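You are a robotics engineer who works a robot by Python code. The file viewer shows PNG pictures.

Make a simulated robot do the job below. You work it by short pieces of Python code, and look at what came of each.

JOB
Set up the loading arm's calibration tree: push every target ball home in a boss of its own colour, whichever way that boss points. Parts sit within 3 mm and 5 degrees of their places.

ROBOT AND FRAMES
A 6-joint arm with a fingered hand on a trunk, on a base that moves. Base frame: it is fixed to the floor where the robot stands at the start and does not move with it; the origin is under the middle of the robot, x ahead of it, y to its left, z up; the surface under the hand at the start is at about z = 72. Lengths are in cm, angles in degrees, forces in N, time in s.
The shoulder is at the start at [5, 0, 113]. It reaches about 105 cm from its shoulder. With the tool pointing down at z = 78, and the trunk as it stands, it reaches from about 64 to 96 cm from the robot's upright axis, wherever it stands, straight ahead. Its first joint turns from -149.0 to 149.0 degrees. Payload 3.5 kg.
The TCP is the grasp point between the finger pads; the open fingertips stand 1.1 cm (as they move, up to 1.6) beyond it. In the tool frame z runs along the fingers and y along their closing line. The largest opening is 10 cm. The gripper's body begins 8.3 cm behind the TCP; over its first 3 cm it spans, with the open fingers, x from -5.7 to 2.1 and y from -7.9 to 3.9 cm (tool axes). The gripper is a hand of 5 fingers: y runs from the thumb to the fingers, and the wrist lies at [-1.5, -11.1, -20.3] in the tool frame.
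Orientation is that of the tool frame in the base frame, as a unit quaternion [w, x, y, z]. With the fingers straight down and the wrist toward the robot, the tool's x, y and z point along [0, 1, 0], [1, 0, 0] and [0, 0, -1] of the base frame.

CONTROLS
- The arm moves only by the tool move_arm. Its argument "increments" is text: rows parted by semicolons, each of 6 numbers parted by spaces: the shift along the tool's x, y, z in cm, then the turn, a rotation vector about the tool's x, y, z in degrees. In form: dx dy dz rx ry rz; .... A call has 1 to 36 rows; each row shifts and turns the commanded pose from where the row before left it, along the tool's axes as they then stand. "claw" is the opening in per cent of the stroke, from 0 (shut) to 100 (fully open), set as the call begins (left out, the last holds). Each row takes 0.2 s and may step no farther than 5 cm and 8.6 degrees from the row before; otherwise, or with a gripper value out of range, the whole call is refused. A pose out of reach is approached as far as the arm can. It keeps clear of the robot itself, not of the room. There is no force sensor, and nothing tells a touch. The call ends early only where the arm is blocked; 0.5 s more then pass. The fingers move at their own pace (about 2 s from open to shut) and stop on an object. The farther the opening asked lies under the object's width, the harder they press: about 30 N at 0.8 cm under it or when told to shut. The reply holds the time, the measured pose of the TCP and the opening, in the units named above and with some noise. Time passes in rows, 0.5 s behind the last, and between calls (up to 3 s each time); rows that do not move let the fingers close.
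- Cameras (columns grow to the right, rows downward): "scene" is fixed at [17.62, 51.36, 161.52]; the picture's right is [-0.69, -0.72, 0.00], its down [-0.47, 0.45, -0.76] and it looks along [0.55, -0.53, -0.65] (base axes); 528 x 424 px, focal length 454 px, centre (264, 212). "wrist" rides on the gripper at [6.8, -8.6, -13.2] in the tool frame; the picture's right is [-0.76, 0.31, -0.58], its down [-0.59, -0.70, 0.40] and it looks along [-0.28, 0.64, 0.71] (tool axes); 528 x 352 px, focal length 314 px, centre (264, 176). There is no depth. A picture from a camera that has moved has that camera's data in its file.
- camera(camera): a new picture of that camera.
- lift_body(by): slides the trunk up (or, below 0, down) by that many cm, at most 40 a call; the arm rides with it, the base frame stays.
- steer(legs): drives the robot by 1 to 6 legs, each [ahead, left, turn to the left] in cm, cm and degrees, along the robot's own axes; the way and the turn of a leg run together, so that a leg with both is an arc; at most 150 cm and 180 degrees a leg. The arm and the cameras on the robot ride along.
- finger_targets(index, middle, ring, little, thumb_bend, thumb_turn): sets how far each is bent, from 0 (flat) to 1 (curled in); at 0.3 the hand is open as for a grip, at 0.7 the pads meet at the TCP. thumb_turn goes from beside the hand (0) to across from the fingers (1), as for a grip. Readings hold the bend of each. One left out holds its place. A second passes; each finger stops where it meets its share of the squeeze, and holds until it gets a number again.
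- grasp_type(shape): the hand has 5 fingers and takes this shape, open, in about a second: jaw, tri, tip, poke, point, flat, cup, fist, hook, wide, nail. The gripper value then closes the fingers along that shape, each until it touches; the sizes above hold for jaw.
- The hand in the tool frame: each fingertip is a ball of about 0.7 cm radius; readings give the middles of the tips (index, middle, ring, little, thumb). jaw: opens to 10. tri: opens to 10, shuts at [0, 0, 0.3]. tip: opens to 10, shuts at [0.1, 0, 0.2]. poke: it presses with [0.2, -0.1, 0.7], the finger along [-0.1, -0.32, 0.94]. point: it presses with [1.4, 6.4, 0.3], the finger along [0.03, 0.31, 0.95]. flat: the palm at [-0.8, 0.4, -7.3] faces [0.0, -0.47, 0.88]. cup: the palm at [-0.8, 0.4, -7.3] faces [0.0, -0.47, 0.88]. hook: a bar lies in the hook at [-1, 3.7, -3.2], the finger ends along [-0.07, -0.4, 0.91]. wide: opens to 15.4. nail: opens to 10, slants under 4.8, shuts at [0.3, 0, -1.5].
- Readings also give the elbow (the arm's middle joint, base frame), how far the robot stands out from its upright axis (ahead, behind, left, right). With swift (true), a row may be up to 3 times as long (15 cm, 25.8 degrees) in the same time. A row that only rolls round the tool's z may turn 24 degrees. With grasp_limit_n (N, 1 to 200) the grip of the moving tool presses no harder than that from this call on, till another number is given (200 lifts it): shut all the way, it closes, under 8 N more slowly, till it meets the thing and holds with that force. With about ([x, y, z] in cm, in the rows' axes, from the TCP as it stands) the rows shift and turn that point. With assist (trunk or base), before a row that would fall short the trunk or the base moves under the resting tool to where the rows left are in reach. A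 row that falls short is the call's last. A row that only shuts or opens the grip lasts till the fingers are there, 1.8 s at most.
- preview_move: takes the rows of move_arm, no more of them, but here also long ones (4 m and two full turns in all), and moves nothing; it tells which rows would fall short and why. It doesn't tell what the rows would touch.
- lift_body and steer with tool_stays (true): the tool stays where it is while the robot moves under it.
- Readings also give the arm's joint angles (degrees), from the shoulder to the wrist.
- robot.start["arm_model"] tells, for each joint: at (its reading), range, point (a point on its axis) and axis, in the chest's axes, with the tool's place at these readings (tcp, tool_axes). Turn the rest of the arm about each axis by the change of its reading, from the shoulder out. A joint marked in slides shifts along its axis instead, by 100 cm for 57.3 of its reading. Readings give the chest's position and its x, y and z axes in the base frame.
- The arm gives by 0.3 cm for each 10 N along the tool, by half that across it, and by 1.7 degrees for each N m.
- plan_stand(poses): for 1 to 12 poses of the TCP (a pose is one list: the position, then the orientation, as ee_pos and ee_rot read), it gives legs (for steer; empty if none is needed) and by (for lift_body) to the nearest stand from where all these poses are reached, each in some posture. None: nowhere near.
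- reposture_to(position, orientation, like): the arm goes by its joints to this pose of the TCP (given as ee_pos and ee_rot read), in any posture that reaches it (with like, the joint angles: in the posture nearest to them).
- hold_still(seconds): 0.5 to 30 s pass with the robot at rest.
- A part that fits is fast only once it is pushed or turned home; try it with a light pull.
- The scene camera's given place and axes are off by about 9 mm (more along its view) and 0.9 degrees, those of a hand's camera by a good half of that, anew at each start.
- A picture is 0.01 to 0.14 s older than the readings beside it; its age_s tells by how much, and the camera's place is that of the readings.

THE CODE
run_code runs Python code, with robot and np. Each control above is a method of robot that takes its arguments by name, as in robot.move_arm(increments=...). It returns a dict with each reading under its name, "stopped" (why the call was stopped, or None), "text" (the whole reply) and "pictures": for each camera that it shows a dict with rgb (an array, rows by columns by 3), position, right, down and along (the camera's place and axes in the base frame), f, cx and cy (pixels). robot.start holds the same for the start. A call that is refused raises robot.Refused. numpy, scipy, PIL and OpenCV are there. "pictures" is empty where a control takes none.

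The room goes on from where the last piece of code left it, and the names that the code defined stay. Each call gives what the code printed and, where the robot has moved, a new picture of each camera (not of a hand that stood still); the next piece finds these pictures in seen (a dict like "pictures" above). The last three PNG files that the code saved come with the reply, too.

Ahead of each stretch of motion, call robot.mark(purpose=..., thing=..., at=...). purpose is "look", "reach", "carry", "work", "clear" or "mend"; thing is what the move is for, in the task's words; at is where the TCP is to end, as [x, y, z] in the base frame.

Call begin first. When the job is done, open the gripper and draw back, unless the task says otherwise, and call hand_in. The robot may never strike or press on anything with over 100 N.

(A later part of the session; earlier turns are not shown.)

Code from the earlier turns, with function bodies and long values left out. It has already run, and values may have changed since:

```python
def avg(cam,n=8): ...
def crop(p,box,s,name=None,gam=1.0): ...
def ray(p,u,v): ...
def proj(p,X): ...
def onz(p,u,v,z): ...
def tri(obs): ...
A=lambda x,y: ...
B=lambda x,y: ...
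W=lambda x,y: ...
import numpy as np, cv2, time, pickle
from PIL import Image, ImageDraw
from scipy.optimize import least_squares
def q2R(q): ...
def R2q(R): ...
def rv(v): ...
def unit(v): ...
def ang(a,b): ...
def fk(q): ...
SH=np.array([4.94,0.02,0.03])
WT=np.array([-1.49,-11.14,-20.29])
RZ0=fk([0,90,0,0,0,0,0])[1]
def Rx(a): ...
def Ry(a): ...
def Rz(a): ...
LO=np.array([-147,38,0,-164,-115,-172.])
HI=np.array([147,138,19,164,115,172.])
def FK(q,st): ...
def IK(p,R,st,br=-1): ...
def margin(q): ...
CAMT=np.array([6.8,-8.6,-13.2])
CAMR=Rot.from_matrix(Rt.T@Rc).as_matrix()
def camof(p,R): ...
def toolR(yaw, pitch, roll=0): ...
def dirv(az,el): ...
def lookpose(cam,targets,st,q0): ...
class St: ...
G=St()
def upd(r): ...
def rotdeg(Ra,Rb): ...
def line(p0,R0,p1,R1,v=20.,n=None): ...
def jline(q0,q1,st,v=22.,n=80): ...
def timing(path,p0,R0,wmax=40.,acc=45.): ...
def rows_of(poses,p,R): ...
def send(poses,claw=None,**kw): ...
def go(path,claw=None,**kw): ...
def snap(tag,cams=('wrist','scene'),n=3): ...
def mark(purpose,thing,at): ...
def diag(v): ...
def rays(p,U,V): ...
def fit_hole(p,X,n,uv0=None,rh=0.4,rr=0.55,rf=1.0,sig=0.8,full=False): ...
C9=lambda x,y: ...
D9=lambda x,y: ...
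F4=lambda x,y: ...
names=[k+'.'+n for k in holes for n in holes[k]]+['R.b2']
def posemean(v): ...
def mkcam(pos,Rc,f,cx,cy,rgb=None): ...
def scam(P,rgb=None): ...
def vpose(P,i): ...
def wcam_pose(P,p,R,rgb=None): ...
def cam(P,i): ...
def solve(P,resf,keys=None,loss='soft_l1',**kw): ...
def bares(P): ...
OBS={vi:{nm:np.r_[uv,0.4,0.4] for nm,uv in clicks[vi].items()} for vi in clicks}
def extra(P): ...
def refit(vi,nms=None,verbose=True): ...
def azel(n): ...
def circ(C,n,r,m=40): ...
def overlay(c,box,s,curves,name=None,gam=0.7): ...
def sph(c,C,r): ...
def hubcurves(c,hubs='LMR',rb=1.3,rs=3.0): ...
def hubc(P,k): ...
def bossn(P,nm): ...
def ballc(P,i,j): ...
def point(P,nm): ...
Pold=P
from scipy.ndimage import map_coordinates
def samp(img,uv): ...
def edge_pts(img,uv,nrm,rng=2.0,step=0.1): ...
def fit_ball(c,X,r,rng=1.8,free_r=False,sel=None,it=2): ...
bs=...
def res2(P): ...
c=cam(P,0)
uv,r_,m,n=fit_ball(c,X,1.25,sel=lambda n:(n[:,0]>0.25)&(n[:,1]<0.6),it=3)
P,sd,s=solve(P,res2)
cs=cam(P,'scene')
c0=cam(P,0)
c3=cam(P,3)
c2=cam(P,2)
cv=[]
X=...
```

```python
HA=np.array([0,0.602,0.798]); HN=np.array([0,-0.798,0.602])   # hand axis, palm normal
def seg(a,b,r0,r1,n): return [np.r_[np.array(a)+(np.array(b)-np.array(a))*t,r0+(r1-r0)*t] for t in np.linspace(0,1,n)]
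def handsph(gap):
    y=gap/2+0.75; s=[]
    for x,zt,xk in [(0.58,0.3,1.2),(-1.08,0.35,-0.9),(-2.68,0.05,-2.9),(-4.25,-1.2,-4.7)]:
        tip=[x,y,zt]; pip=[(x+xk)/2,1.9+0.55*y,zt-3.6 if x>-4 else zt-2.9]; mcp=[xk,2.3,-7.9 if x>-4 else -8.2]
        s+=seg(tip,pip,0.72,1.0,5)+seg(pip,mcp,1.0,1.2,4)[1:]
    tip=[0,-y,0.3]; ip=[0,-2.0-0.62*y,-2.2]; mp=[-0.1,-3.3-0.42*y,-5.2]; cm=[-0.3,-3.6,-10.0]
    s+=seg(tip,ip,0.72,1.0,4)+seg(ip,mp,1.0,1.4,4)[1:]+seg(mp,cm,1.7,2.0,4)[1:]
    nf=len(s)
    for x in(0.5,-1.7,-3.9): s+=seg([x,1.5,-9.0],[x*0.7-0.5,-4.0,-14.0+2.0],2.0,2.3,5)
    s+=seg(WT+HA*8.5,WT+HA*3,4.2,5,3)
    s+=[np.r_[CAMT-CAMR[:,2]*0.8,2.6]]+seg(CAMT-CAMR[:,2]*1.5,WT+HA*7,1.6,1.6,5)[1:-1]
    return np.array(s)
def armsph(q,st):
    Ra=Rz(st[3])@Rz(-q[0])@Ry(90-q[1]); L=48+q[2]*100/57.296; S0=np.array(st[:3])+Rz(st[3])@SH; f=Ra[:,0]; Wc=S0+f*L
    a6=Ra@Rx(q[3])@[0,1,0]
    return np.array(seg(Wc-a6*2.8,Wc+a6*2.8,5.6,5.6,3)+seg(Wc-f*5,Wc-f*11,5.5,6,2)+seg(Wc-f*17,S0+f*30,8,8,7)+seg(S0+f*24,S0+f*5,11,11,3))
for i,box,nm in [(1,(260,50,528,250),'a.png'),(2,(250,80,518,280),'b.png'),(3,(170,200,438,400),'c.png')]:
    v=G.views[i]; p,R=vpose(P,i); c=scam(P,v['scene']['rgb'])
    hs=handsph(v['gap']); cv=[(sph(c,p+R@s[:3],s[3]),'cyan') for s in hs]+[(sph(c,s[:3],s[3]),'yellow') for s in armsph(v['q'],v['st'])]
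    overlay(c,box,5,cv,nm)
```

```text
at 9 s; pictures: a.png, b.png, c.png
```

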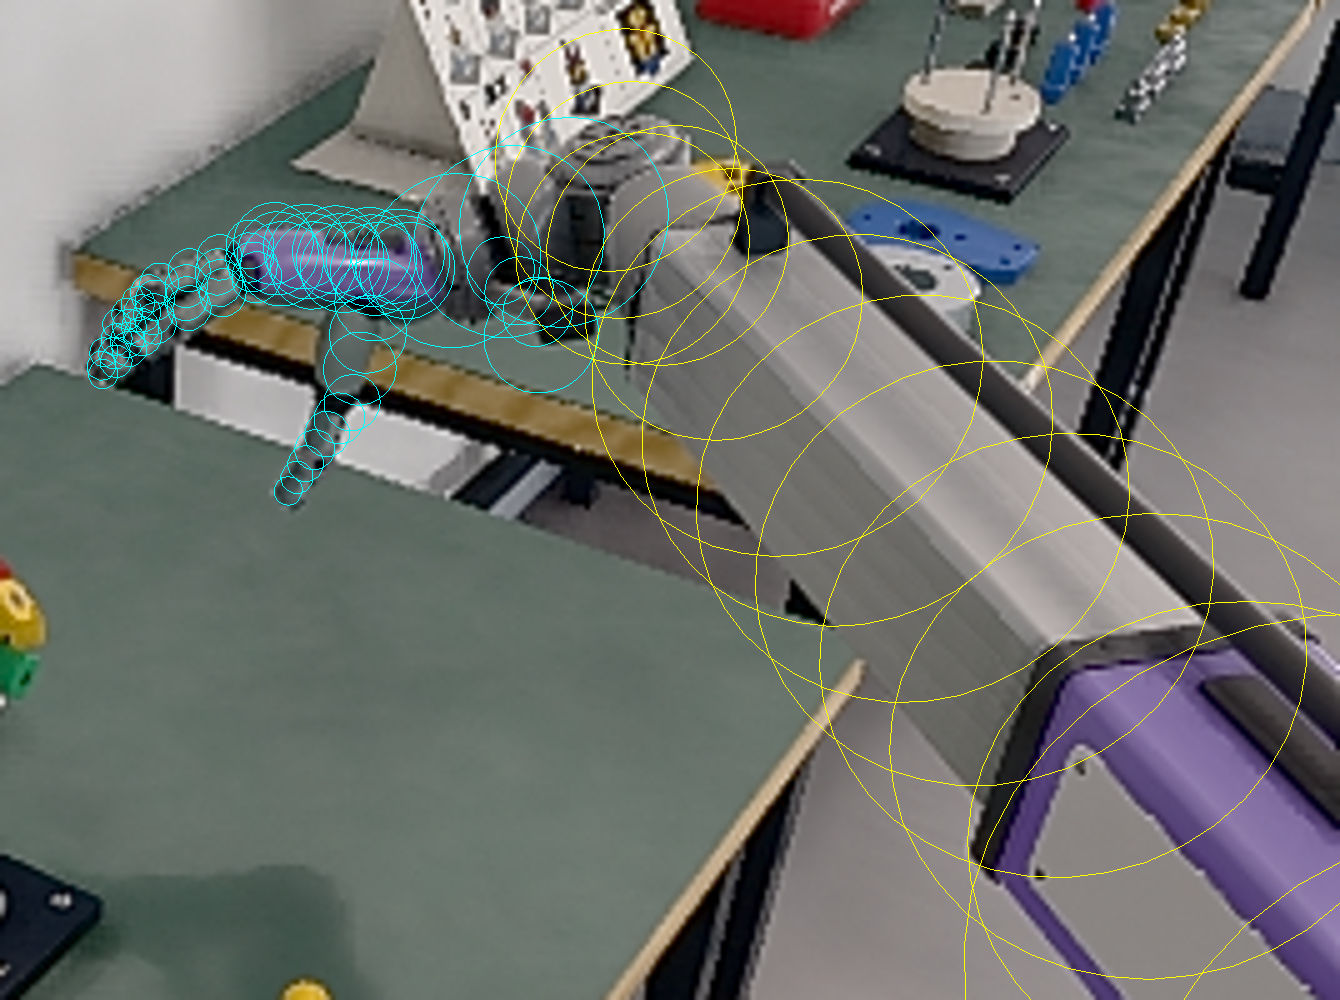

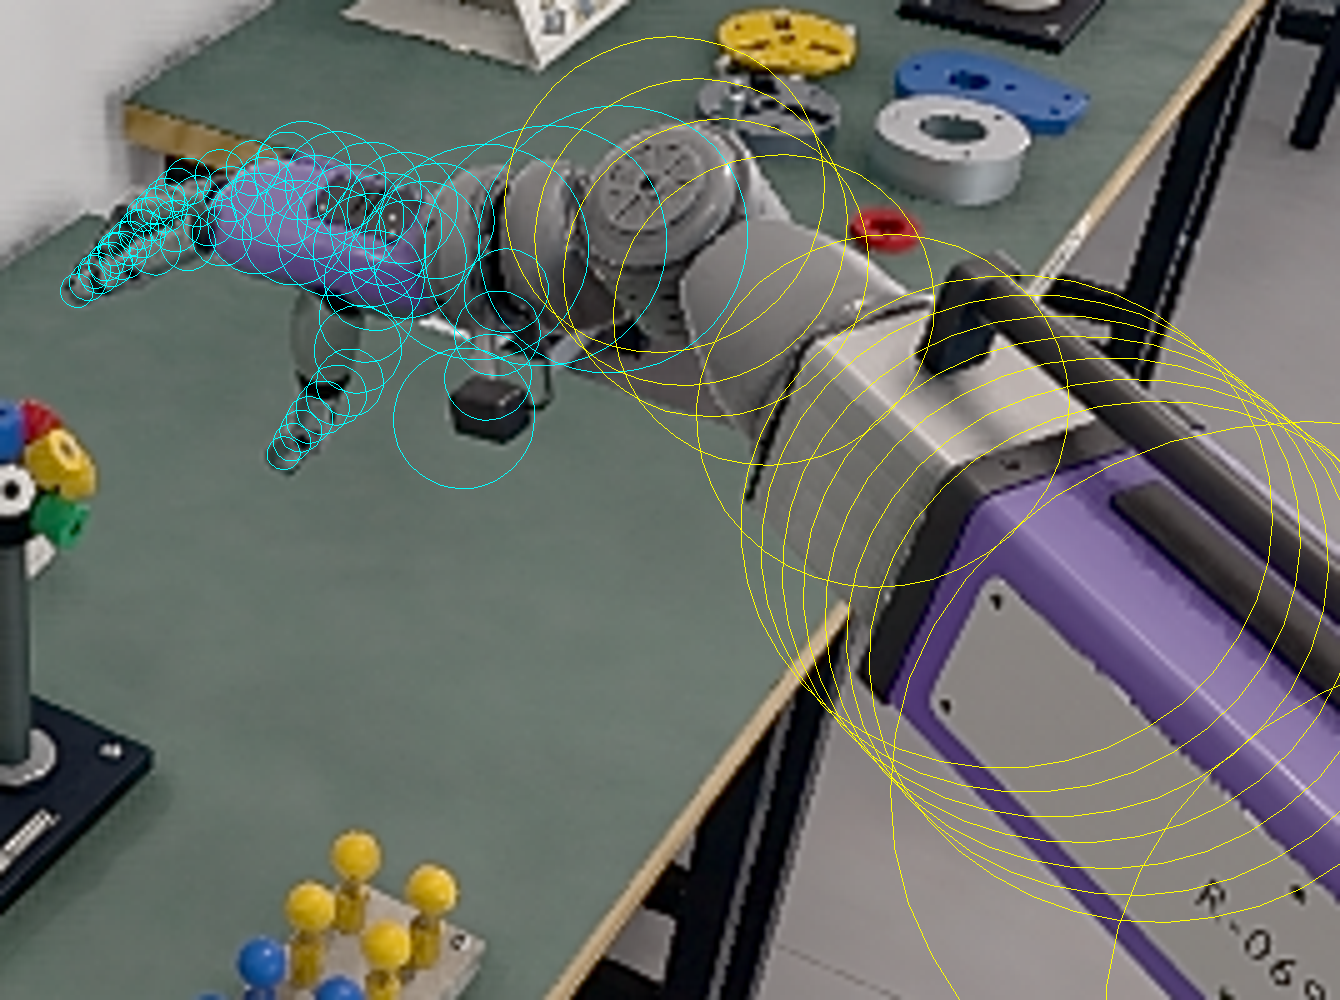

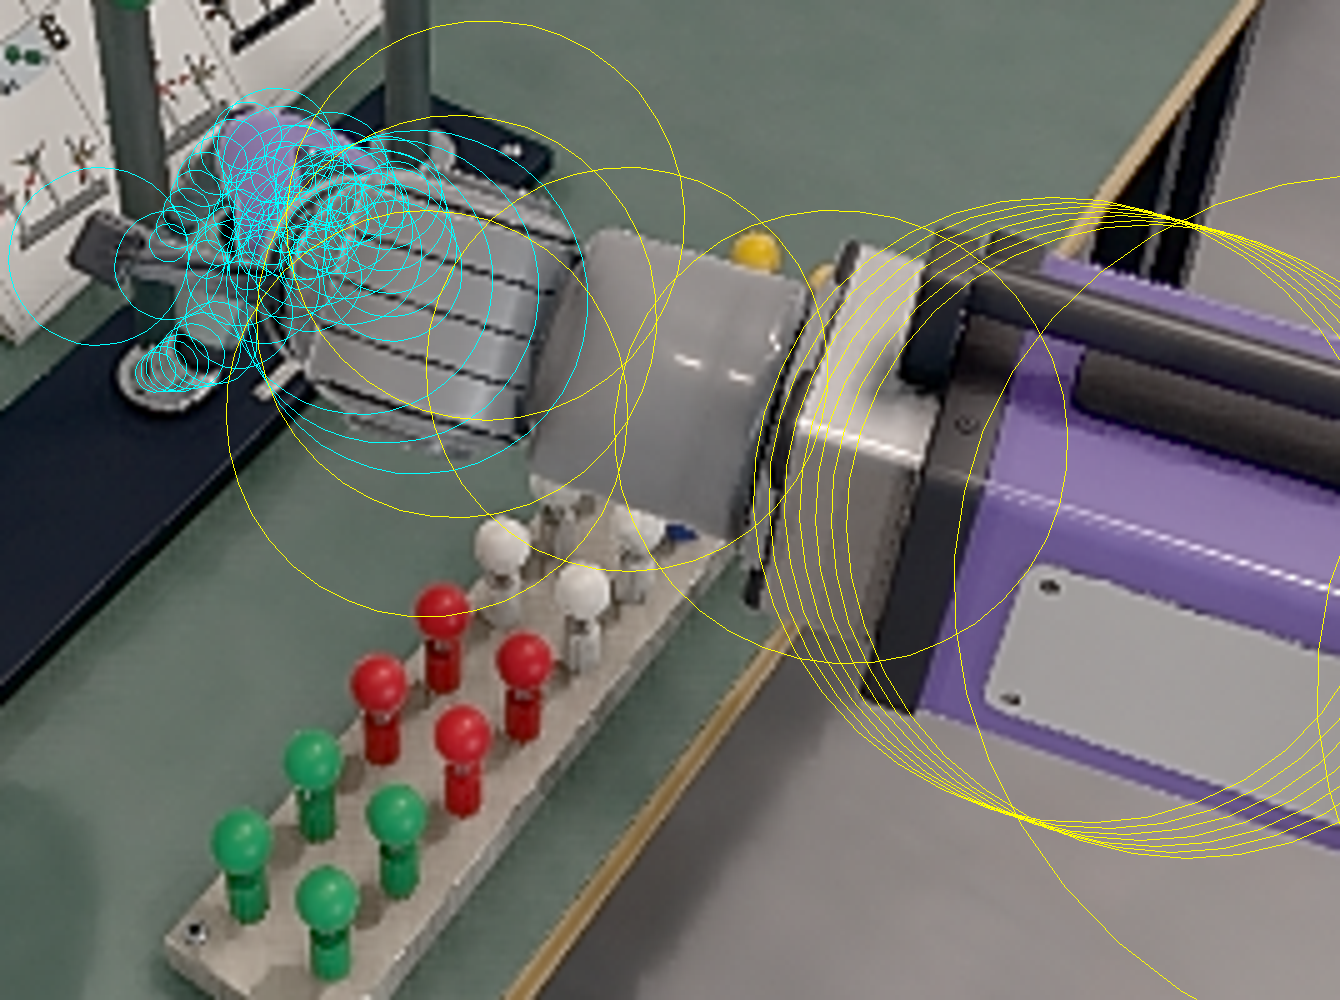

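```python
def handsph(gap):
    y=gap/2+0.78; s=[]
    for x,zt,xk in [(0.58,0.3,1.2),(-1.08,0.35,-0.9),(-2.68,0.05,-2.9),(-4.25,-1.2,-4.7)]:
        tip=[x,y,zt]; pip=[(x+xk)/2,2.2+0.55*y,zt-3.6 if x>-4 else zt-2.9]; mcp=[xk,2.3,-7.9 if x>-4 else -8.2]
        s+=seg(tip,pip,0.72,1.05,5)+seg(pip,mcp,1.05,1.3,4)[1:]
    tip=[0,-y,0.3]; ip=[0,-1.6-0.68*y,-2.2]; mp=[-0.1,-3.0-0.42*y,-5.0]; cm=[-0.3,-3.2,-9.5]
    s+=seg(tip,ip,0.72,1.0,4)+seg(ip,mp,1.0,1.4,4)[1:]+seg(mp,cm,1.8,2.2,4)[1:]
    for x in(0.5,-1.7,-3.9): s+=seg([x,1.5,-9.0],[x*0.7-0.5,-4.0,-12.5],2.0,2.3,4)
    s+=seg(WT+HA*8.5,WT+HA*3,3.9,4.2,3)
    s+=[np.r_[CAMT-CAMR[:,2]*1.2,2.4]]+seg(CAMT-CAMR[:,2]*2.5,WT+HA*7,1.8,1.6,5)[1:-1]
    return np.array(s)
def armsph(q,st):
    Ra=Rz(st[3])@Rz(-q[0])@Ry(90-q[1]); L=48+q[2]*100/57.296; S0=np.array(st[:3])+Rz(st[3])@SH; f=Ra[:,0]; Wc=S0+f*L
    a6=Ra@Rx(q[3])@[0,1,0]
    t=np.linspace(15,L-30,7)
    return np.r_[[np.r_[Wc-a6*1.5,5.0],np.r_[Wc+a6*1.5,5.0],np.r_[Wc-f*6,4.8],np.r_[Wc-f*11,6.8]],np.c_[Wc-f*t[:,None],np.full(7,7.5)],np.c_[S0+f*np.array([31,24,17,10])[:,None],np.full(4,9.5)]]
def dseg(X,a,b):
    ab=b-a; t=np.clip((np.einsum('...k,mk->...m',X,ab)-(a*ab).sum(1))/np.maximum((ab*ab).sum(1),1e-9),0,1)
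    return np.linalg.norm(X[...,None,:]-a-t[...,None]*ab,axis=-1)
def dbox(X,c,R,h):
    d=np.abs((X-c)@R)-h; return np.linalg.norm(np.maximum(d,0),axis=-1)+np.minimum(d.max(-1),0)
BALLH=5.5   # ball centre over the boss face when home (to be measured)
def world():
    global BOX,CAPS,TR
    TR=Rz(P['tree'][3]); M=hubc(P,'M')
    BOX=[(TR@np.array([53.3+36,0,0])+[0,0,70],TR,np.array([36,100,2.])),
         (np.r_[P['rack'][:2],72.9],TR,np.array([4.4,24.2,0.9])),
         (np.r_[M[:2],73],TR,np.array([6.,28,1.0])),
         (TR@np.array([124+10,0,0])+[0,0,120],TR,np.array([10,200,120.]))]
    a,b,c=np.array([95.9,10,72.2]),np.array([104.3,-30.8,72.2]),np.array([110.75,13.15,98.35])
    e1,e2=unit(b-a),unit(c-a); e2=unit(e2-e1*(e1@e2)); BOX.append(((b+c)/2,np.stack([e1,e2,np.cross(e1,e2)],1),np.array([21,15.2,0.3])))
    C=[]
    for k in 'LMR':
        h=hubc(P,k); C+=[np.r_[h,h,3.0],np.r_[h,h[:2],74,1.5]]
    for nm in names:
        h=hubc(P,nm[0]); C.append(np.r_[h,h+bossn(P,nm)*4.2,1.35])
    CAPS=np.array(C)
world()
def tcaps(nm):
    if nm[0]=='B': c=point(P,nm); n=np.array([0,0,1.])
    else: n=bossn(P,nm); c=hubc(P,nm[0])+n*(4.8+BALLH)
    return np.array([np.r_[c,c,1.25],np.r_[c-n*2.6,c-n*5,0.9]])
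def dstatic(Sp):
    X=Sp[...,:3]; d=(dseg(X,CAPS[:,:3],CAPS[:,3:6])-CAPS[:,6]).min(-1)
    for b in BOX: d=np.minimum(d,dbox(X,*b))
    return d-Sp[...,3]
def dcaps(Sp,C): return dseg(Sp[...,:3],C[:,:3],C[:,3:6])-C[:,6]-Sp[...,3:]
def place(hs,p,R): return np.c_[hs[:,:3]@R.T+p,hs[:,3]]
GB=np.array([-0.2,0,0.2])   # ball centre in the tool frame
def axisR(n,psi):
    # tool z=-n; psi=0: fingers' side (y) up/away from the robot
    z=-np.asarray(n); ref=unit(TR@np.array([1,0,1.])); y=unit(ref-z*(ref@z)); return np.stack([np.cross(y,z),y,z],1)@Rz(psi)
balls=[f'B{i}{j}' for i in range(10) for j in range(2)]
BCOL={b:'grwby'[int(b[1])//2] for b in balls}
PSI=np.arange(-180,180,10)
HO=handsph(4.0)
ALL=names+balls; TC=np.concatenate([tcaps(n) for n in ALL])
CL={}
for nm in names:
    n=bossn(P,nm); c=hubc(P,nm[0])+n*(4.8+BALLH); rows=[]
    for psi in PSI:
        R=axisR(n,psi); Sp=np.concatenate([place(HO,c+n*d-R@GB,R) for d in(0,2,4,6)])
        dt=dcaps(Sp,TC).min(0).reshape(-1,2).min(1); dt[ALL.index(nm)]=99
        rows.append(np.r_[dstatic(Sp).min(),dt])
    CL[nm]=np.array(rows)
    print(nm.ljust(5),' '.join('%3d'%np.floor(min(x,9)) for x in CL[nm][::2,0]),'|',' '.join('%3d'%np.floor(min(x,9)) for x in CL[nm][::2,1:21].min(1)))
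print(PSI[::2])
```

```text
L.r1    4   4   4   4   4   4   4   4   4   4   4   4   4   4   4   4   4   4 |   3   3   3   4   4   4   4   5   4   4   3   4   4   4   4   4   3   3
L.y     0  -1   0   1   1   2   4   4   3   3   2   3   4   4   4   4   4   4 |  -2  -3  -4  -4  -1  -1   0   0  -1  -1  -2  -2  -1   0   0   0   1   1
L.g1    4   4   4   4   4   4   4   4   4   4   4   4   4   4   4   4   4   4 |   2   2   2   2   2   3   3   4   4   4   3   2   2   3   3   3   3   3
L.b     4   4   4   4   4   4   4   4   4   4   4   4   4   4   4   4   4   4 |   3   3   4   4   4   4   3   3   3   3   3   3   3   4   4   3   3   4
L.w     4   4   4   4   4   4   3   2   2   3   3   4   4   4   4   4   4   4 |   4   5   4   4   4   4   3   4   4   4   4   5   5   5   5   4   4   4
L.g2    4   4   4   4   4   4   4   4   4   4   4   4   4   4   4   4   4   4 |   4   4   3   2   1   2   2   2   2   3   4   4   4   3   2   2   2   3
L.r2    4   4   4   4   4   4   4   4   4   4   4   4   4   4   4   4   4   4 |   3   3   2   2   3   2   2   2   2   2   2   2   2   1   2   2   2   2
M.w1    4   4   4   4   4   4   4   4   4   4   4   4   4   4   4   4   4   4 |   3   3   4   4   5   5   5   4   4   3   4   4   4   4   4   3   3   3
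M.r     4   4   4   4   4   4   4   4   4   4   4   4   4   4   4   4   4   4 |   5   5   4   5   4   4   4   5   5   5   5   5   5   5   5   5   5   5
M.b     4   4   4   4   4   4   4   4   4   4   4   4   4   4   4   4   4   4 |   3   4   4   5   5   4   3   3   3   3   3   4   4   5   5   5   4   4
M.y     4   4   4   4   4   4   4   4   4   4   4   4   4   4   4   4   4   4 |   5   5   5   5   5   5   5   5   4   4   4   5   4   5   5   5   5   6
M.g     4   4   4   4   4   4   4   4   4   4   4   4   4   4   4   4   4   4 |   5   5   3   2   2   3   4   4   4   5   6   2   0   2   2   3   4   5
M.w2    4   4   4   4   4   4   4   4   4   4   4   4   4   4   4   4   4   4 |   5   3   0   1   3   2   4   5   4   2   2   3   4   3   4   5   6   5
R.b1    4   4   4   4   4   4   4   4   4   4   4   4   4   4   4   4   4   4 |   3   4   4   4   4   4   4   4   3   4   4   4   4   4   3   3   3   3
R.r     4   4   4   4   4   4   4   4   4   4   4   4   4   4   4   4   4   4 |   3   4   4   4   3   3   2   3   3   4   4   3   2   2   2   2   2   3
R.y1    4   4   4   4   4   4   4   4   4   4   4   4   4   4   4   4   4   4 |   4   4   3   3   4   3   3   3   3   3   4   4   4   4   4   4   3   3
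R.w     4   4   3   2   3   4   4   4   4   4   4   4   1  -1  -1   1   1   2 |  -1  -2  -2  -1   0   0   0   1   1   2   2  -1  -1  -1  -2  -2  -4  -3
R.g     4   4   4   4   4   4   3   2   2   3   3   4   4   4   4   4   4   4 |   4   4   4   5   5   5   4   3   3   4   4   4   4   5   5   5   5   4
R.y2    4   4   4   4   4   4   4   4   4   4   4   4   4   4   4   4   4   4 |   3   3   2   2   2   3   3   3   2   2   1   2   2   2   2   3   4   4
R.b2    4   4   3   4   4   4   4   4   4   4   4   4   4   4   4   4   4   4 |   1   2   2   2   2   2   2   2   2   3   2   2   2   3   3   2   2   2
[-180 -160 -140 -120 -100  -80  -60  -40  -20    0   20   40   60   80  100  120  140  160]
at 9 s; pictures: none, as the robot has not moved
```

```python
def IKv(p,R,st,br=-1):
    # p[...,3], R[...,3,3], st[...,4] broadcast
    Wc=p+R@WT; h=np.radians(st[...,3]); S0=st[...,:3]+np.stack([np.cos(h)*SH[0],np.sin(h)*SH[0],0*h],-1)
    d=Wc-S0; L=np.linalg.norm(d,axis=-1); f=d/L[...,None]; ya=np.arctan2(d[...,1],d[...,0])
    e2=np.stack([-np.sin(ya),np.cos(ya),0*ya],-1); e3=np.cross(f,e2)
    M=np.stack([f,e2,e3],-2)@(R@RZ0.T)
    s=-br; b=np.degrees(np.arccos(np.clip(M[...,0,0],-1,1)))*s
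    return np.stack([-np.degrees(ya-h),90+np.degrees(np.arcsin(f[...,2])),(L-48)*.57296,np.degrees(np.arctan2(s*M[...,1,0],-s*M[...,2,0])),-b,np.degrees(np.arctan2(s*M[...,0,1],s*M[...,0,2]))],-1)
MARG=np.array([3,3,0.6,10,6,10.])
def okq(q): return ((q>LO+MARG)&(q<HI-MARG)).all(-1)&(np.abs(q[...,4])>14)
def armv(p,R,st):
    Wc=p+R@WT; h=np.radians(st[...,3]); S0=st[...,:3]+np.stack([np.cos(h)*SH[0],np.sin(h)*SH[0],0*h],-1)
    d=Wc-S0; L=np.linalg.norm(d,axis=-1)[...,None]; f=d/L; Wc=S0+d
    a6=np.cross(f,R@HA); a6=a6/(np.linalg.norm(a6,axis=-1,keepdims=True)+1e-6)
    C=[Wc-a6*1.5,Wc+a6*1.5,Wc-f*6,Wc-f*11]+[Wc-f*(15+(L-45)*t) for t in np.linspace(0,1,6)]+[S0+f*t for t in(31,22,13)]
    r=np.array([5,5,4.8,6.8]+[7.5]*6+[9.5]*3); C=np.stack(C,-2)
    return np.concatenate([C,np.broadcast_to(r[:,None],C.shape[:-1]+(1,))],-1)
STS=np.array([[x,y,z,0] for x in range(-20,17,4) for y in range(-40,45,5) for z in(93,100,107,113,121)],float)
STS=STS[STS[:,:2]@TR[:2,0]<53.3-37]
RACKC=np.array([np.r_[ballc(P,0,j),ballc(P,9,j),1.3] for j in(0,1)])
FE={}
for nm in names:
    n=bossn(P,nm); c=hubc(P,nm[0])+n*(4.8+BALLH); F=np.zeros((len(STS),len(PSI),2),bool)
    for k,psi in enumerate(PSI):
        if CL[nm][k,0]<1.5 or CL[nm][k,21:].min()<1.5: continue
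        R=axisR(n,psi)
        for bi,br in enumerate((-1,1)):
            ok=np.ones(len(STS),bool)
            for d in(-0.5,5): ok&=okq(IKv(c+n*d-R@GB,R,STS,br))
            if ok.any():
                for d in (0,5):
                    Sp=armv(c+n*d-R@GB,R,STS[ok]); ok[ok]=(np.minimum(dstatic(Sp).min(-1),dcaps(Sp,RACKC).min((-1,-2)))>2) if ok.any() else False
                    if not ok.any(): break
            F[:,k,bi]=ok
    FE[nm]=F
PK={}
for b in balls:
    c=point(P,b); F=np.zeros((len(STS),len(PSI)),bool)
    for k,psi in enumerate(PSI):
        R=axisR(np.array([0,0,1.]),psi); ok=np.ones(len(STS),bool)
        for d in(0,4,8): ok&=okq(IKv(c+[0,0,d]-R@GB,R,STS,-1))
        F[:,k]=ok
    PK[b]=F
cnt=np.array([FE[nm][:,:,0].sum(1)>=2 for nm in names]).T
pk=np.array([PK[b][:,np.abs(PSI)<=60].sum(1)>=3 for b in balls]).T
for i in np.argsort(-(cnt.sum(1)+pk.sum(1)*0.3))[:14]: print(STS[i],cnt[i].sum(),pk[i].sum(),[n for n,c in zip(names,cnt[i]) if not c])
for nm in names:
    m=FE[nm][:,:,0].sum(1)>=2; print(nm,m.sum(),(m&(pk.sum(1)>=16)).sum(),(FE[nm].any(2).sum(1)>=2).sum())
```

```text
[  4. -15. 121.   0.] 17 18 ['L.g1', 'L.r2', 'R.b2']
[  4.  25. 121.   0.] 17 17 ['R.r', 'R.y2', 'R.b2']
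[  4. -20. 107.   0.] 17 17 ['L.g1', 'L.r2', 'R.b2']
[  4. -20. 113.   0.] 17 17 ['L.g1', 'L.r2', 'R.b2']
[  0. -15. 121.   0.] 16 20 ['L.g1', 'L.r2', 'R.r', 'R.b2']
[ -4.  -5. 121.   0.] 16 20 ['L.g1', 'L.r2', 'R.r', 'R.b2']
[  0.   5. 121.   0.] 16 20 ['L.r2', 'R.r', 'R.y2', 'R.b2']
[ -4. -10. 121.   0.] 16 20 ['L.g1', 'L.r2', 'R.r', 'R.b2']
[  0.  -5. 121.   0.] 16 20 ['L.g1', 'L.r2', 'R.r', 'R.b2']
[  0.  -5. 113.   0.] 16 20 ['L.g1', 'L.r2', 'R.r', 'R.b2']
[  0. -10. 121.   0.] 16 20 ['L.g1', 'L.r2', 'R.r', 'R.b2']
[  0.   0. 121.   0.] 16 20 ['L.g1', 'L.r2', 'R.r', 'R.b2']
[  0. -10. 107.   0.] 16 20 ['L.g1', 'L.r2', 'R.r', 'R.b2']
[  0. -10. 113.   0.] 16 20 ['L.g1', 'L.r2', 'R.r', 'R.b2']
L.r1 346 159 346
L.y 740 518 740
L.g1 259 143 259
L.b 703 483 705
L.w 619 472 654
L.g2 528 331 528
L.r2 149 85 149
M.w1 275 89 275
M.r 385 188 385
M.b 773 555 773
M.y 486 286 486
M.g 733 544 746
M.w2 743 560 760
R.b1 282 92 282
R.r 149 51 149
R.y1 656 445 656
R.w 722 516 722
R.g 628 485 670
R.y2 401 228 401
R.b2 61 16 61
at 9 s; pictures: none, as the robot has not moved
```

```python
import itertools
UP=np.array([0,0,1.])
PC={}
HO=handsph(3.8); HC=handsph(2.3)
# closed: ring and little finger run on to the shut place
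HCr=handsph(0.0); HC[16:32]=HCr[16:32]
BC=np.concatenate([tcaps(b) for b in balls])
for b in balls:
    c=point(P,b); rows=[]
    for psi in PSI:
        R=axisR(UP,psi); Sp=np.concatenate([place(HO,c+UP*d-R@GB,R) for d in(0,1)]+[place(HC,c-R@GB,R)])
        dt=dcaps(Sp,BC).min(0).reshape(-1,2).min(1); dt[balls.index(b)]=99; rows.append(dt)
    PC[b]=np.array(rows)
sel=np.abs(PSI)<=100; print('     ',' '.join('%4d'%x for x in PSI[sel]))
def show(b,gone):
    m=[i for i,x in enumerate(balls) if x not in gone]; print(b,' ',' '.join('%4.1f'%min(x,9) for x in PC[b][sel][:,m].min(1)),gone)
for b in ['B21','B20']: show(b,[])
show('B20',['B21']);show('B31',['B21']);show('B21',['B31']);show('B21',['B20']);show('B31',['B21','B20']);show('B30',['B21','B20','B31'])
order='rbygw'
for nm in ['L.y','R.w','M.g','M.w2','L.r2','R.b2']:
    pres=[i for i,x in enumerate(names) if order.index(x[2])<order.index(nm[2])]
    print(nm.ljust(5),' '.join('%4.1f'%min(x,9) for x in np.min(CL[nm][:,[0]+[i+1 for i in pres]],1)[::2]))
    print('     ',' '.join(ALL[i].rjust(4) for i in CL[nm][::2,1:].argmin(1)))
print(PSI[::2])
```

```text
-100  -90  -80  -70  -60  -50  -40  -30  -20  -10    0   10   20   30   40   50   60   70   80   90  100
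B21   -0.3 -0.2 -0.3 -0.3 -0.1  0.3  0.7  0.2 -0.2 -0.4 -0.4 -0.5 -0.3 -0.5 -0.9 -1.0 -0.6 -0.3 -0.3 -0.3 -0.5 []
B20   -0.3 -0.3 -0.5 -0.4 -0.6 -1.1 -1.2 -0.8 -0.5 -0.5 -0.3 -0.5 -0.5 -0.5 -0.9 -1.0 -0.6 -0.3 -0.3 -0.2 -0.3 []
B20   -0.3 -0.2 -0.3 -0.3 -0.1  0.3  0.7  0.7  0.3  0.1 -0.3 -0.5 -0.3 -0.5 -0.9 -1.0 -0.6 -0.3 -0.3 -0.2 -0.3 ['B21']
B31   -0.2 -0.2 -0.0  0.3  0.8  1.2  0.7  0.2 -0.2 -0.4 -0.4 -0.5 -0.3 -0.5 -0.9 -1.0 -0.6 -0.3 -0.3 -0.3 -0.5 ['B21']
B21   -0.3 -0.0 -0.3 -0.3 -0.1  0.3  0.7  0.2 -0.2 -0.4 -0.4 -0.2  0.1  0.6  1.0  0.7  0.4  0.0 -0.2 -0.3 -0.5 ['B31']
B21   -0.3 -0.2 -0.3 -0.3 -0.1  0.3  0.7  1.2  0.8  0.2 -0.3 -0.5 -0.3 -0.5 -0.9 -1.0 -0.6 -0.3 -0.3 -0.2 -0.3 ['B20']
B31   -0.2 -0.2 -0.0  0.3  0.8  1.2  0.7  0.2 -0.2 -0.4 -0.4 -0.5 -0.3 -0.5 -0.9 -1.0 -0.6 -0.3 -0.3 -0.3 -0.5 ['B21', 'B20']
B30   -0.2 -0.2 -0.0  0.3  0.8  1.1  0.7  0.7  0.3  0.1 -0.3 -0.5 -0.3 -0.5 -0.9 -1.0 -0.6 -0.3 -0.3 -0.0 -0.3 ['B21', 'B20', 'B31']
L.y   -1.5 -2.0 -3.1 -3.1 -0.5  2.0  3.1  3.0  2.8  3.3  2.9  3.8  4.5  4.3  4.4  4.5  4.5  1.3
       M.b  M.b  M.b  M.b  M.g  M.g  M.g  M.g  M.g  M.g  M.g  M.g  M.g  M.g  M.g  M.g  M.g  M.b
R.w    0.1  2.2  3.1  2.9  2.8  3.2  2.9  3.7  4.5  4.5  3.8 -0.1 -0.9 -0.6 -1.9 -1.9 -3.6 -2.6
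      M.w2 M.w2 M.w2 M.w2 M.w2 M.w2 M.w2 M.w2 M.w2 M.w2 M.w2  M.g  M.g M.w2  M.b  M.b  M.b  M.b
M.g    4.5  4.5  3.4  2.4  2.7  3.8  4.1  4.1  4.5  4.5  4.5  4.5  4.5  4.5  3.8  3.7  4.3  4.5
      M.w2  L.y  L.y  L.y  L.y  L.y  L.y  B30  B21  B11  B20  B10  L.w  L.w  L.w  L.w  L.y  L.y
M.w2   4.5  3.1  0.3  1.6  3.1  2.9  4.3  4.5  4.5  4.5  4.5  4.5  4.5  4.5  4.5  4.5  4.5  4.5
      R.y1  R.g  R.g  R.g  R.g  B81  B71  B80  B80  B70  R.w  R.w  R.w  R.w  R.w  R.w  M.g  M.g
L.r2   4.5  4.5  4.5  4.5  4.5  4.5  4.5  4.5  4.5  4.5  4.5  4.5  4.5  4.5  4.5  4.5  4.5  4.5
      L.g2 L.g1 L.g1 L.g1 L.g1 L.g2 L.g2 L.g2 L.g1 L.g1 L.g1 L.g1 L.g2 L.g2 L.g2 L.g2 L.g2 L.g2
R.b2   4.3  4.5  3.6  2.7  2.3  2.4  2.7  2.8  2.9  3.5  4.3  4.5  4.5  3.9  3.2  2.9  3.0  3.5
      R.y2 R.y2 R.y2 R.y2  R.r  R.r  R.r  R.r  R.r  R.r R.y2 R.y2 R.y2 R.y2  R.r  R.r  R.r R.y2
[-180 -160 -140 -120 -100  -80  -60  -40  -20    0   20   40   60   80  100  120  140  160]
at 9 s; pictures: none, as the robot has not moved
```

```python
xs=np.arange(-20,17,4); ys=np.arange(40,-41,-5)
def smap(vals,z):
    out=[]
    for x in xs[::-1]:
        row=''
        for y in ys:
            i=np.where((STS[:,0]==x)&(STS[:,1]==y)&(STS[:,2]==z))[0]
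            row+=('%2d'%min(vals[i[0]],99) if len(i) and vals[i[0]] else ' .') if len(i) else '  '
        out.append('%3d '%x+row)
    return out
for z in (113,107):
  for grp in (['L.r2','L.g1','R.b2','R.r'],['M.w1','R.b1','L.b','M.y']):
    ms=[smap(FE[nm][:,:,0].sum(1),z) for nm in grp]; print(z,grp)
    for r in zip(*ms): print(' | '.join(r))
k40=list(PSI).index(-40);k41=list(PSI).index(40)
ms=[smap(sum(PK[b][:,k40] for b in balls if BCOL[b]==c_),113) for c_ in 'rbygw']
for r in zip(*ms): print('|'.join(r))
print(ys)
```

```text
|   4  . . . . . . . . . . . 1 6 8101011
  0 161412 9 4 . . . . . . . . . . . . |   0 22212018161310 6 . . . . . . . . . |   0  . . . . . . . . . . . . . . . . . |   0  . . . . . . . . . . . . . . . 3 4
 -4 1210 7 . . . . . . . . . . . . . . |  -4 1918161413 9 5 . . . . . . . . . . |  -4  . . . . . . . . . . . . . . . . . |  -4  . . . . . . . . . . . . . . . . .
 -8  7 3 . . . . . . . . . . . . . . . |  -8 15141210 7 3 . . . . . . . . . . . |  -8  . . . . . . . . . . . . . . . . . |  -8  . . . . . . . . . . . . . . . . .
-12  . . . . . . . . . . . . . . . . . | -12 11 9 8 4 . . . . . . . . . . . . . | -12  . . . . . . . . . . . . . . . . . | -12  . . . . . . . . . . . . . . . . .
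-16  . . . . . . . . . . . . . . . . . | -16  3 . . . . . . . . . . . . . . . . | -16  . . . . . . . . . . . . . . . . . | -16  . . . . . . . . . . . . . . . . .
-20  . . . . . . . . . . . . . . . . . | -20  . . . . . . . . . . . . . . . . . | -20  . . . . . . . . . . . . . . . . . | -20  . . . . . . . . . . . . . . . . .
113 ['M.w1', 'R.b1', 'L.b', 'M.y']
 16                 161716171718161411 |  16                 191919192019201919 |  16                 141822282929252016 |  16                 19181817171713 8 .
 12       18171717171717171717161311 8 |  12       1215171819192020192019191918 |  12        1 3 81014172026323029221814 |  12       202123222120191818171410 2 .
  8 1114161717171717181717151412 9 6 . |   8  . . 4 811131416171819181817161514 |   8  7 7 6 810111518212731313124191511 |   8 3129272625232221212020181511 6 . .
  4  7101113141415141514131110 8 3 . . |   4  . . . . 5 810121314151414131211 9 |   4 12131213161619212731323126211713 7 |   4 31292826252422222120181511 7 . . .
  0  . 2 6 81010111010 9 8 7 3 . . . . |   0  . . . . . . 5 7 8 9 91010 9 8 6 3 |   0 181818181922262829313227221814 9 . |   0 272827262524232119171412 7 . . . .
 -4  . . . . . 3 5 4 4 1 . . . . . . . |  -4  . . . . . . . . . . 2 2 1 . . . . |  -4 252626262627282829302722191510 4 . |  -4 2122222121201917161410 7 . . . . .
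 -8  . . . . . . . . . . . . . . . . . |  -8  . . . . . . . . . . . . . . . . . |  -8 2726272726282728282422181511 6 . . |  -8 17181717171615141210 6 . . . . . .
-12  . . . . . . . . . . . . . . . . . | -12  . . . . . . . . . . . . . . . . . | -12 27262727272827252119181411 6 . . . | -12 12131313131211 9 7 3 . . . . . . .
-16  . . . . . . . . . . . . . . . . . | -16  . . . . . . . . . . . . . . . . . | -16 272627272623211816141210 5 . . . . | -16  7 8 9 9 8 8 6 3 . . . . . . . . .
-20  . . . . . . . . . . . . . . . . . | -20  . . . . . . . . . . . . . . . . . | -20 19192119191715141110 7 2 . . . . . | -20  . . . . . . . . . . . . . . . . .
107 ['L.r2', 'L.g1', 'R.b2', 'R.r']
 16                  3 . . . . . . . . |  16                 1413 8 . . . . . . |  16                  . . . 71013141516 |  16                 101314151717181919
 12       15141312 7 . . . . . . . . . |  12       181817161613 9 . . . . . . . |  12        . . . . . . . . . 2 7 91112 |  12        . . . . . 2 811131616171818
  8 191817161413 7 . . . . . . . . . . |   8 212019181817171410 4 . . . . . . . |   8  . . . . . . . . . . . . . . . 5 7 |   8  . . . . . . . . . . 5 91112131414
  4 1918161512 8 . . . . . . . . . . . |   4 2220191918171410 6 . . . . . . . . |   4  . . . . . . . . . . . . . . . . . |   4  . . . . . . . . . . . . 4 7 9 910
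  0 17151311 7 . . . . . . . . . . . . |   0 22202018161310 5 . . . . . . . . . |   0  . . . . . . . . . . . . . . . . . |   0  . . . . . . . . . . . . . . . . 3
 -4 1311 9 5 . . . . . . . . . . . . . |  -4 1817161412 9 5 . . . . . . . . . . |  -4  . . . . . . . . . . . . . . . . . |  -4  . . . . . . . . . . . . . . . . .
 -8  9 7 . . . . . . . . . . . . . . . |  -8 14131110 6 . . . . . . . . . . . . |  -8  . . . . . . . . . . . . . . . . . |  -8  . . . . . . . . . . . . . . . . .
-12  . . . . . . . . . . . . . . . . . | -12 10 9 7 2 . . . . . . . . . . . . . | -12  . . . . . . . . . . . . . . . . . | -12  . . . . . . . . . . . . . . . . .
-16  . . . . . . . . . . . . . . . . . | -16  3 . . . . . . . . . . . . . . . . | -16  . . . . . . . . . . . . . . . . . | -16  . . . . . . . . . . . . . . . . .
-20  . . . . . . . . . . . . . . . . . | -20  . . . . . . . . . . . . . . . . . | -20  . . . . . . . . . . . . . . . . . | -20  . . . . . . . . . . . . . . . . .
107 ['M.w1', 'R.b1', 'L.b', 'M.y']
 16                 1515161516161512 9 |  16                 181818181818181819 |  16                 151720272726251915 |  16                 18181716161612 6 .
 12       161516161616151616161311 8 2 |  12       1013151718191818191819181716 |  12        5 6 81216182126292927221713 |  12       2422222120191918181613 8 . .
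  8  9111215151516151515141312 9 7 . . |   8  . . . 6 9111315161617161716161412 |   8  9 8 81012131619222732302924191511 |   8 28272524242221202019191714 9 3 . .
  4  . 6 8 911121312121110 9 7 2 . . . |   4  . . . . 1 6 91112121312121211 9 7 |   4 16141415151820232931323225211612 7 |   4 29272625242322212019171410 5 . . .
  0  . . . 3 6 7 7 8 7 6 4 . . . . . . |   0  . . . . . . . 4 6 7 7 8 8 7 6 2 . |   0 20191820202326313231312621171410 . |   0 252526252423222019161310 6 . . . .
 -4  . . . . . . . . . . . . . . . . . |  -4  . . . . . . . . . . . . . . . . . |  -4 282626272729293031322622181510 4 . |  -4 21212121211918161513 9 6 . . . . .
 -8  . . . . . . . . . . . . . . . . . |  -8  . . . . . . . . . . . . . . . . . |  -8 2826272727292829302521181411 5 . . |  -8 151616171715141311 9 4 . . . . . .
-12  . . . . . . . . . . . . . . . . . | -12  . . . . . . . . . . . . . . . . . | -12 28262827282928252320171410 6 . . . | -12 11121212121110 8 6 . . . . . . . .
-16  . . . . . . . . . . . . . . . . . | -16  . . . . . . . . . . . . . . . . . | -16 272627252523211918161310 5 . . . . | -16  6 7 8 7 7 6 4 . . . . . . . . . .
-20  . . . . . . . . . . . . . . . . . | -20  . . . . . . . . . . . . . . . . . | -20 19191918181715141312 8 3 . . . . . | -20  . . . . . . . . . . . . . . . . .
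 16                  . . . . . . 1 3 4| 16                  . . . . . . . . .| 16                  1 . . . . . . . .| 16                  . . . . . 1 4 4 4| 16                  . . . . . . . . 2
 12        . . . . . . . . . . 1 2 4 4| 12        4 4 3 1 1 . . . . . . . . 1| 12        4 4 4 4 3 3 1 . . . . . . .| 12        . . . . . . . . . 1 3 4 4 4| 12        3 1 . . . . . . . . . . 2 3
  8  4 4 3 1 . . . . . . . . 1 2 4 4 4|  8  4 4 4 4 4 4 3 3 1 1 . . . . 1 2 3|  8  2 4 4 4 4 4 4 4 4 3 2 1 1 1 1 2 2|  8  3 1 . . . . . . . . . 2 3 4 4 4 4|  8  4 4 4 4 3 1 1 . . . . . . 1 2 3 4
  4  4 4 4 3 2 1 1 . . . 2 2 3 4 4 4 4|  4  4 4 4 4 4 4 4 4 3 3 2 2 2 2 2 4 4|  4  . 2 4 4 4 4 4 4 4 4 4 3 3 2 2 4 4|  4  4 3 1 1 . . . . . 1 2 3 4 4 4 4 4|  4  4 4 4 4 4 3 3 2 2 1 2 2 2 2 4 4 4
  0  4 4 4 4 4 3 2 2 2 2 3 4 4 4 4 4 4|  0  3 4 4 4 4 4 4 4 4 4 4 4 4 4 4 4 4|  0  . 1 3 4 4 4 4 4 4 4 4 4 4 4 4 4 4|  0  4 4 3 3 2 2 2 2 2 2 4 4 4 4 4 4 4|  0  4 4 4 4 4 4 4 4 3 3 3 4 4 4 4 4 4
 -4  4 4 4 4 4 4 4 4 4 4 4 4 4 4 4 4 4| -4  1 3 4 4 4 4 4 4 4 4 4 4 4 4 4 4 4| -4  . . 1 3 4 4 4 4 4 4 4 4 4 4 4 4 4| -4  4 4 4 4 4 4 4 4 4 4 4 4 4 4 4 4 4| -4  4 4 4 4 4 4 4 4 4 4 4 4 4 4 4 4 4
 -8  4 4 4 4 4 4 4 4 4 4 4 4 4 4 4 4 4| -8  . 2 3 4 4 4 4 4 4 4 4 4 4 4 4 4 4| -8  . . . 1 3 4 4 4 4 4 4 4 4 4 4 4 4| -8  4 4 4 4 4 4 4 4 4 4 4 4 4 4 4 4 4| -8  4 4 4 4 4 4 4 4 4 4 4 4 4 4 4 4 4
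-12  4 4 4 4 4 4 4 4 4 4 4 4 4 4 4 4 4|-12  . . 1 3 4 4 4 4 4 4 4 4 4 4 4 4 4|-12  . . . . 1 3 4 4 4 4 4 4 4 4 4 4 4|-12  4 4 4 4 4 4 4 4 4 4 4 4 4 4 4 4 2|-12  3 4 4 4 4 4 4 4 4 4 4 4 4 4 4 4 4
-16  4 4 4 4 4 4 4 4 4 4 4 4 4 4 4 4 3|-16  . . . 1 3 4 4 4 4 4 4 4 4 4 4 4 4|-16  . . . . . 1 3 3 4 4 4 4 4 4 4 4 4|-16  4 4 4 4 4 4 4 4 4 4 4 4 4 4 4 2 1|-16  1 2 3 4 4 4 4 4 4 4 4 4 4 4 4 4 4
-20  2 3 4 4 4 4 4 4 4 4 4 4 4 4 3 2 1|-20  . . . . 1 2 3 4 4 4 4 4 4 4 4 4 3|-20  . . . . . . 1 1 2 3 4 4 4 4 4 4 4|-20  4 4 4 4 4 4 4 4 4 4 4 4 4 3 2 . .|-20  . . 1 3 4 4 4 4 4 4 4 4 4 4 4 4 2
[ 40  35  30  25  20  15  10   5   0  -5 -10 -15 -20 -25 -30 -35 -40]
at 9 s; pictures: none, as the robot has not moved
```

```python
def keyopts(kind,nm,present,stands,minclear=None):
    out=[]
    for k,psi in enumerate(PSI):
        if kind=='pick':
            m=[i for i,x in enumerate(balls) if x in present and x!=nm]; cl=PC[nm][k][m].min() if m else 9
            if cl<0.55: continue
            n=UP;c=point(P,nm);ds=(0,4,6); pen=max(0,1.1-cl)*0.8
        else:
            m=[0]+[1+i for i,x in enumerate(ALL) if x in present and x!=nm]; cl=CL[nm][k][m].min()
            if cl<2.0: continue
            n=bossn(P,nm);c=hubc(P,nm[0])+n*(4.8+BALLH);ds=(-0.5,2,5); pen=max(0,3.5-cl)*0.3
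        R=axisR(n,psi); qs=[IKv(c+n*d-R@GB,R,stands,-1) for d in ds]; ok=np.all([okq(q) for q in qs],0)
        if not ok.any(): continue
        C=np.concatenate([tcaps(x) for x in present if x!=nm]) if len(present)>1 else RACKC
        Sp=np.concatenate([armv(c+n*d-R@GB,R,stands) for d in (ds[0],ds[-1])],1); ca=np.minimum(dstatic(Sp).min(-1),dcaps(Sp,C).min((-1,-2)))
        for si in np.where(ok&(ca>2.5))[0]:
            q=qs[-1][si]; pq=max(0,30-abs(q[4]))*0.03+max(0,abs(q[4])-100)*0.03+max(0,5-ca[si])*0.2
            out.append((si,psi,q,c+n*ds[-1]-R@GB,R,pen+pq,cl,ca[si]))
    return out
def plan(seq,stands,present,q0,p0,R0,si0):
    present=set(present); prev=[(si0,0,q0,p0,R0,0,0,0)]; cost=np.zeros(1); hist=[]
    for b,nm in seq:
        for kind,x in(('pick',b),('put',nm)):
            if x is None: continue
            o=keyopts(kind,x,present,stands)
            if not o: print('none',x); return
            qa=np.array([a[2] for a in prev]);qb=np.array([a[2] for a in o]);sa=stands[[a[0] for a in prev]];sb=stands[[a[0] for a in o]]
            Ra=np.array([a[4] for a in prev]);Rb=np.array([a[4] for a in o]);pa=np.array([a[3] for a in prev]);pb=np.array([a[3] for a in o])
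            an=np.degrees(np.arccos(np.clip((np.einsum('aij,bij->ab',Ra,Rb)-1)/2,-1,1)))
            dq=np.abs(qa[:,None]-qb[None]); dS=np.linalg.norm(sa[:,None,:3]-sb[None,:,:3],axis=-1)
            dp=np.linalg.norm((pa-sa[:,:3])[:,None]-(pb-sb[:,:3])[None],axis=-1)
            T=np.hypot(dp/23,an/40)+dq[...,3:].sum(-1)*0.005+(dS>0.1)*(5+dS/12)+np.array([a[5] for a in o])+cost[:,None]
            hist.append((kind,x,o,T.argmin(0))); cost=T.min(0); prev=o
            if kind=='pick': present.discard(x)
            else: present.add(x)
    j=cost.argmin(); res=[]
    for kind,x,o,bk in hist[::-1]: res.append((kind,x,stands[o[j][0]])+o[j][1:]); j=bk[j]
    return cost.min(),res[::-1]
stands=np.array([[0,0,113,0]]+[[x,y,113,0] for x in(-3,1,5,9,12) for y in(-36,-30,-22,-12,0,12,22,30)],float)
stands=stands[stands[:,:2]@TR[:2,0]<53.3-37]
SEQ=list(zip(['B21','B20','B31','B30','B61','B60','B71','B70','B81','B80','B91','B90','B11','B10','B01','B00','B41','B40','B51','B50'],
 ['L.r1','L.r2','M.r','R.r','R.b2','R.b1','M.b','L.b','R.y2','R.y1','L.y','M.y','R.g','M.g','L.g2','L.g1','L.w','M.w1','R.w','M.w2']))
t=time.time();c_,PL=plan(SEQ,stands,balls,G.q,G.pc,G.Rc,0);print(c_,time.time()-t)
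for a in PL: print(a[0],a[1].ljust(5),a[2][:3],a[3],a[4].round(),'clear %.1f %.1f'%a[8:10])
```

```text
149.84819719151326 13.158764123916626
pick B21   [  0.   0. 113.] -40 [ -5.  82.   2.  30. -58. -55.] clear 0.7 13.8
put L.r1  [  1.  22. 113.] -40 [  3. 103.  14.  29. -80. -53.] clear 4.5 13.1
pick B20   [  1.  22. 113.] -40 [ 21.  82.   1.  37. -72. -80.] clear 0.7 15.1
put L.r2  [  1.  22. 113.] -90 [-32.  80.  18. -69. -86. -31.] clear 4.5 20.6
pick B31   [  9. -36. 113.] -50 [-38.  83.   5.  17. -49. -29.] clear 1.2 13.9
put M.r   [  9. -36. 113.] 10 [ -9.  95.   8.  72. -48. -31.] clear 4.5 16.1
pick B30   [  9. -36. 113.] -50 [-41.  82.   3.  16. -48. -26.] clear 1.1 14.6
put R.r   [  9. -36. 113.] 20 [  8.  89.  14.  69. -71. -32.] clear 4.5 21.9
pick B61   [  9. -36. 113.] -40 [-27.  82.   2.  19. -49. -32.] clear 0.7 14.0
put R.b2  [  9. -36. 113.] 50 [ 11.  73.  18.  93. -80. -11.] clear 4.5 11.9
pick B60   [  1. -12. 113.] -40 [  2.  82.   1.  33. -61. -63.] clear 0.7 15.0
put R.b1  [  1. -12. 113.] -30 [  7. 102.  18.  27. -76. -48.] clear 4.5 17.7
pick B71   [  1. -12. 113.] -50 [  7.  83.   5.  36. -70. -76.] clear 1.2 13.5
put M.b   [  1. -12. 113.] -50 [ -5. 101.   3.  53. -42. -90.] clear 4.5 19.7
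pick B70   [  1. -12. 113.] -50 [  8.  82.   3.  36. -71. -77.] clear 1.1 14.5
put L.b   [  1. -12. 113.] -90 [-33.  96.   8.   7. -47. -80.] clear 4.5 16.1
pick B81   [  1. -12. 113.] -50 [ 11.  83.   6.  37. -73. -79.] clear 1.2 14.3
put R.y2  [  1. -12. 113.] -10 [ 26.  67.  18. 126. -87. -84.] clear 2.4 4.5
pick B80   [  1. -12. 113.] -50 [ 13.  82.   4.  37. -74. -81.] clear 1.1 15.3
put R.y1  [  1. -12. 113.] -50 [  22.   88.   10.   80.  -73. -115.] clear 3.4 17.4
pick B91   [  1. -12. 113.] -60 [ 15.  83.   8.  37. -82. -90.] clear 1.6 14.1
put L.y   [  1. -12. 113.] -50 [  -7.   83.    8.   94.  -60. -115.] clear 3.1 7.0
pick B90   [  1. -12. 113.] -50 [ 17.  83.   5.  37. -76. -84.] clear 13.1 19.8
put M.y   [  1. -12. 113.] -80 [-31. 104.  16. -32. -75. -43.] clear 4.5 17.9
pick B11   [  1. -12. 113.] -40 [-23.  82.   4.  21. -50. -35.] clear 0.7 14.4
put R.g   [  1. -12. 113.] -80 [ 20.  67.   7. 109. -74. 157.] clear 4.5 11.1
pick B10   [  1. -12. 113.] -30 [-27.  81.   1.  11. -46. -19.] clear 1.2 16.4
put M.g   [  1. -12. 113.] -140 [-35.  82.   5. -68. -51. -92.] clear 3.4 16.5
pick B01   [  1. -12. 113.] -100 [-23.  84.  10.  37. -83. -92.] clear 1.8 5.6
put L.g2  [  1.  12. 113.] -150 [-39.  82.  12. -54. -86. -95.] clear 3.6 18.6
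pick B00   [  1.  12. 113.] -80 [  1.  82.   2.  37. -84. -95.] clear 12.6 13.4
put L.g1  [  1.  12. 113.] -100 [-28.  97.  18. -22. -87. -53.] clear 2.8 15.7
pick B41   [  1.  12. 113.] -50 [ 18.  83.   5.  37. -77. -85.] clear 1.2 14.3
put L.w   [  1.  12. 113.] -70 [  2.  60.   2. 128. -65. 148.] clear 3.8 5.7
pick B40   [  1.  12. 113.] -50 [ 20.  82.   3.  37. -78. -87.] clear 1.1 15.3
put M.w1  [  1.  12. 113.] -30 [ 10. 110.  18.  28. -85. -47.] clear 4.3 15.4
pick B51   [  1.  12. 113.] -50 [ 22.  83.   6.  37. -79. -88.] clear 1.2 16.0
put R.w   [  1.  12. 113.] -80 [  18.   94.    7.   30.  -51. -121.] clear 3.2 12.6
pick B50   [  1.  12. 113.] -70 [  23.   83.    6.   36.  -92. -105.] clear 9.0 16.1
put M.w2  [  1.  12. 113.] -50 [  26.   67.   14.  139. -102. -136.] clear 4.5 5.0
at 9 s; pictures: none, as the robot has not moved
```

```python
ims=[]
for i,box in [(2,(180,120,340,352)),(3,(180,120,340,352))]:
    v=G.views[i]; c=wcam_pose(P,np.zeros(3),np.eye(3),v['wrist']['rgb'])
    cn=wcam_pose({'he':np.zeros(6)},np.zeros(3),np.eye(3))
    cv=[(sph(c,t,0.7),'cyan') for t in v['tips']]
    im=overlay(c,box,5,cv,gam=0.55); d=ImageDraw.Draw(im)
    for t in v['tips']:
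        uv=(proj(cn,sph(cn,t,0.7))-box[:2])*5; d.line([tuple(x) for x in uv],fill='red')
    ims.append(np.array(im))
Image.fromarray(np.concatenate(ims,1)).save('a.png')
```

```text
at 9 s; pictures: a.png
```

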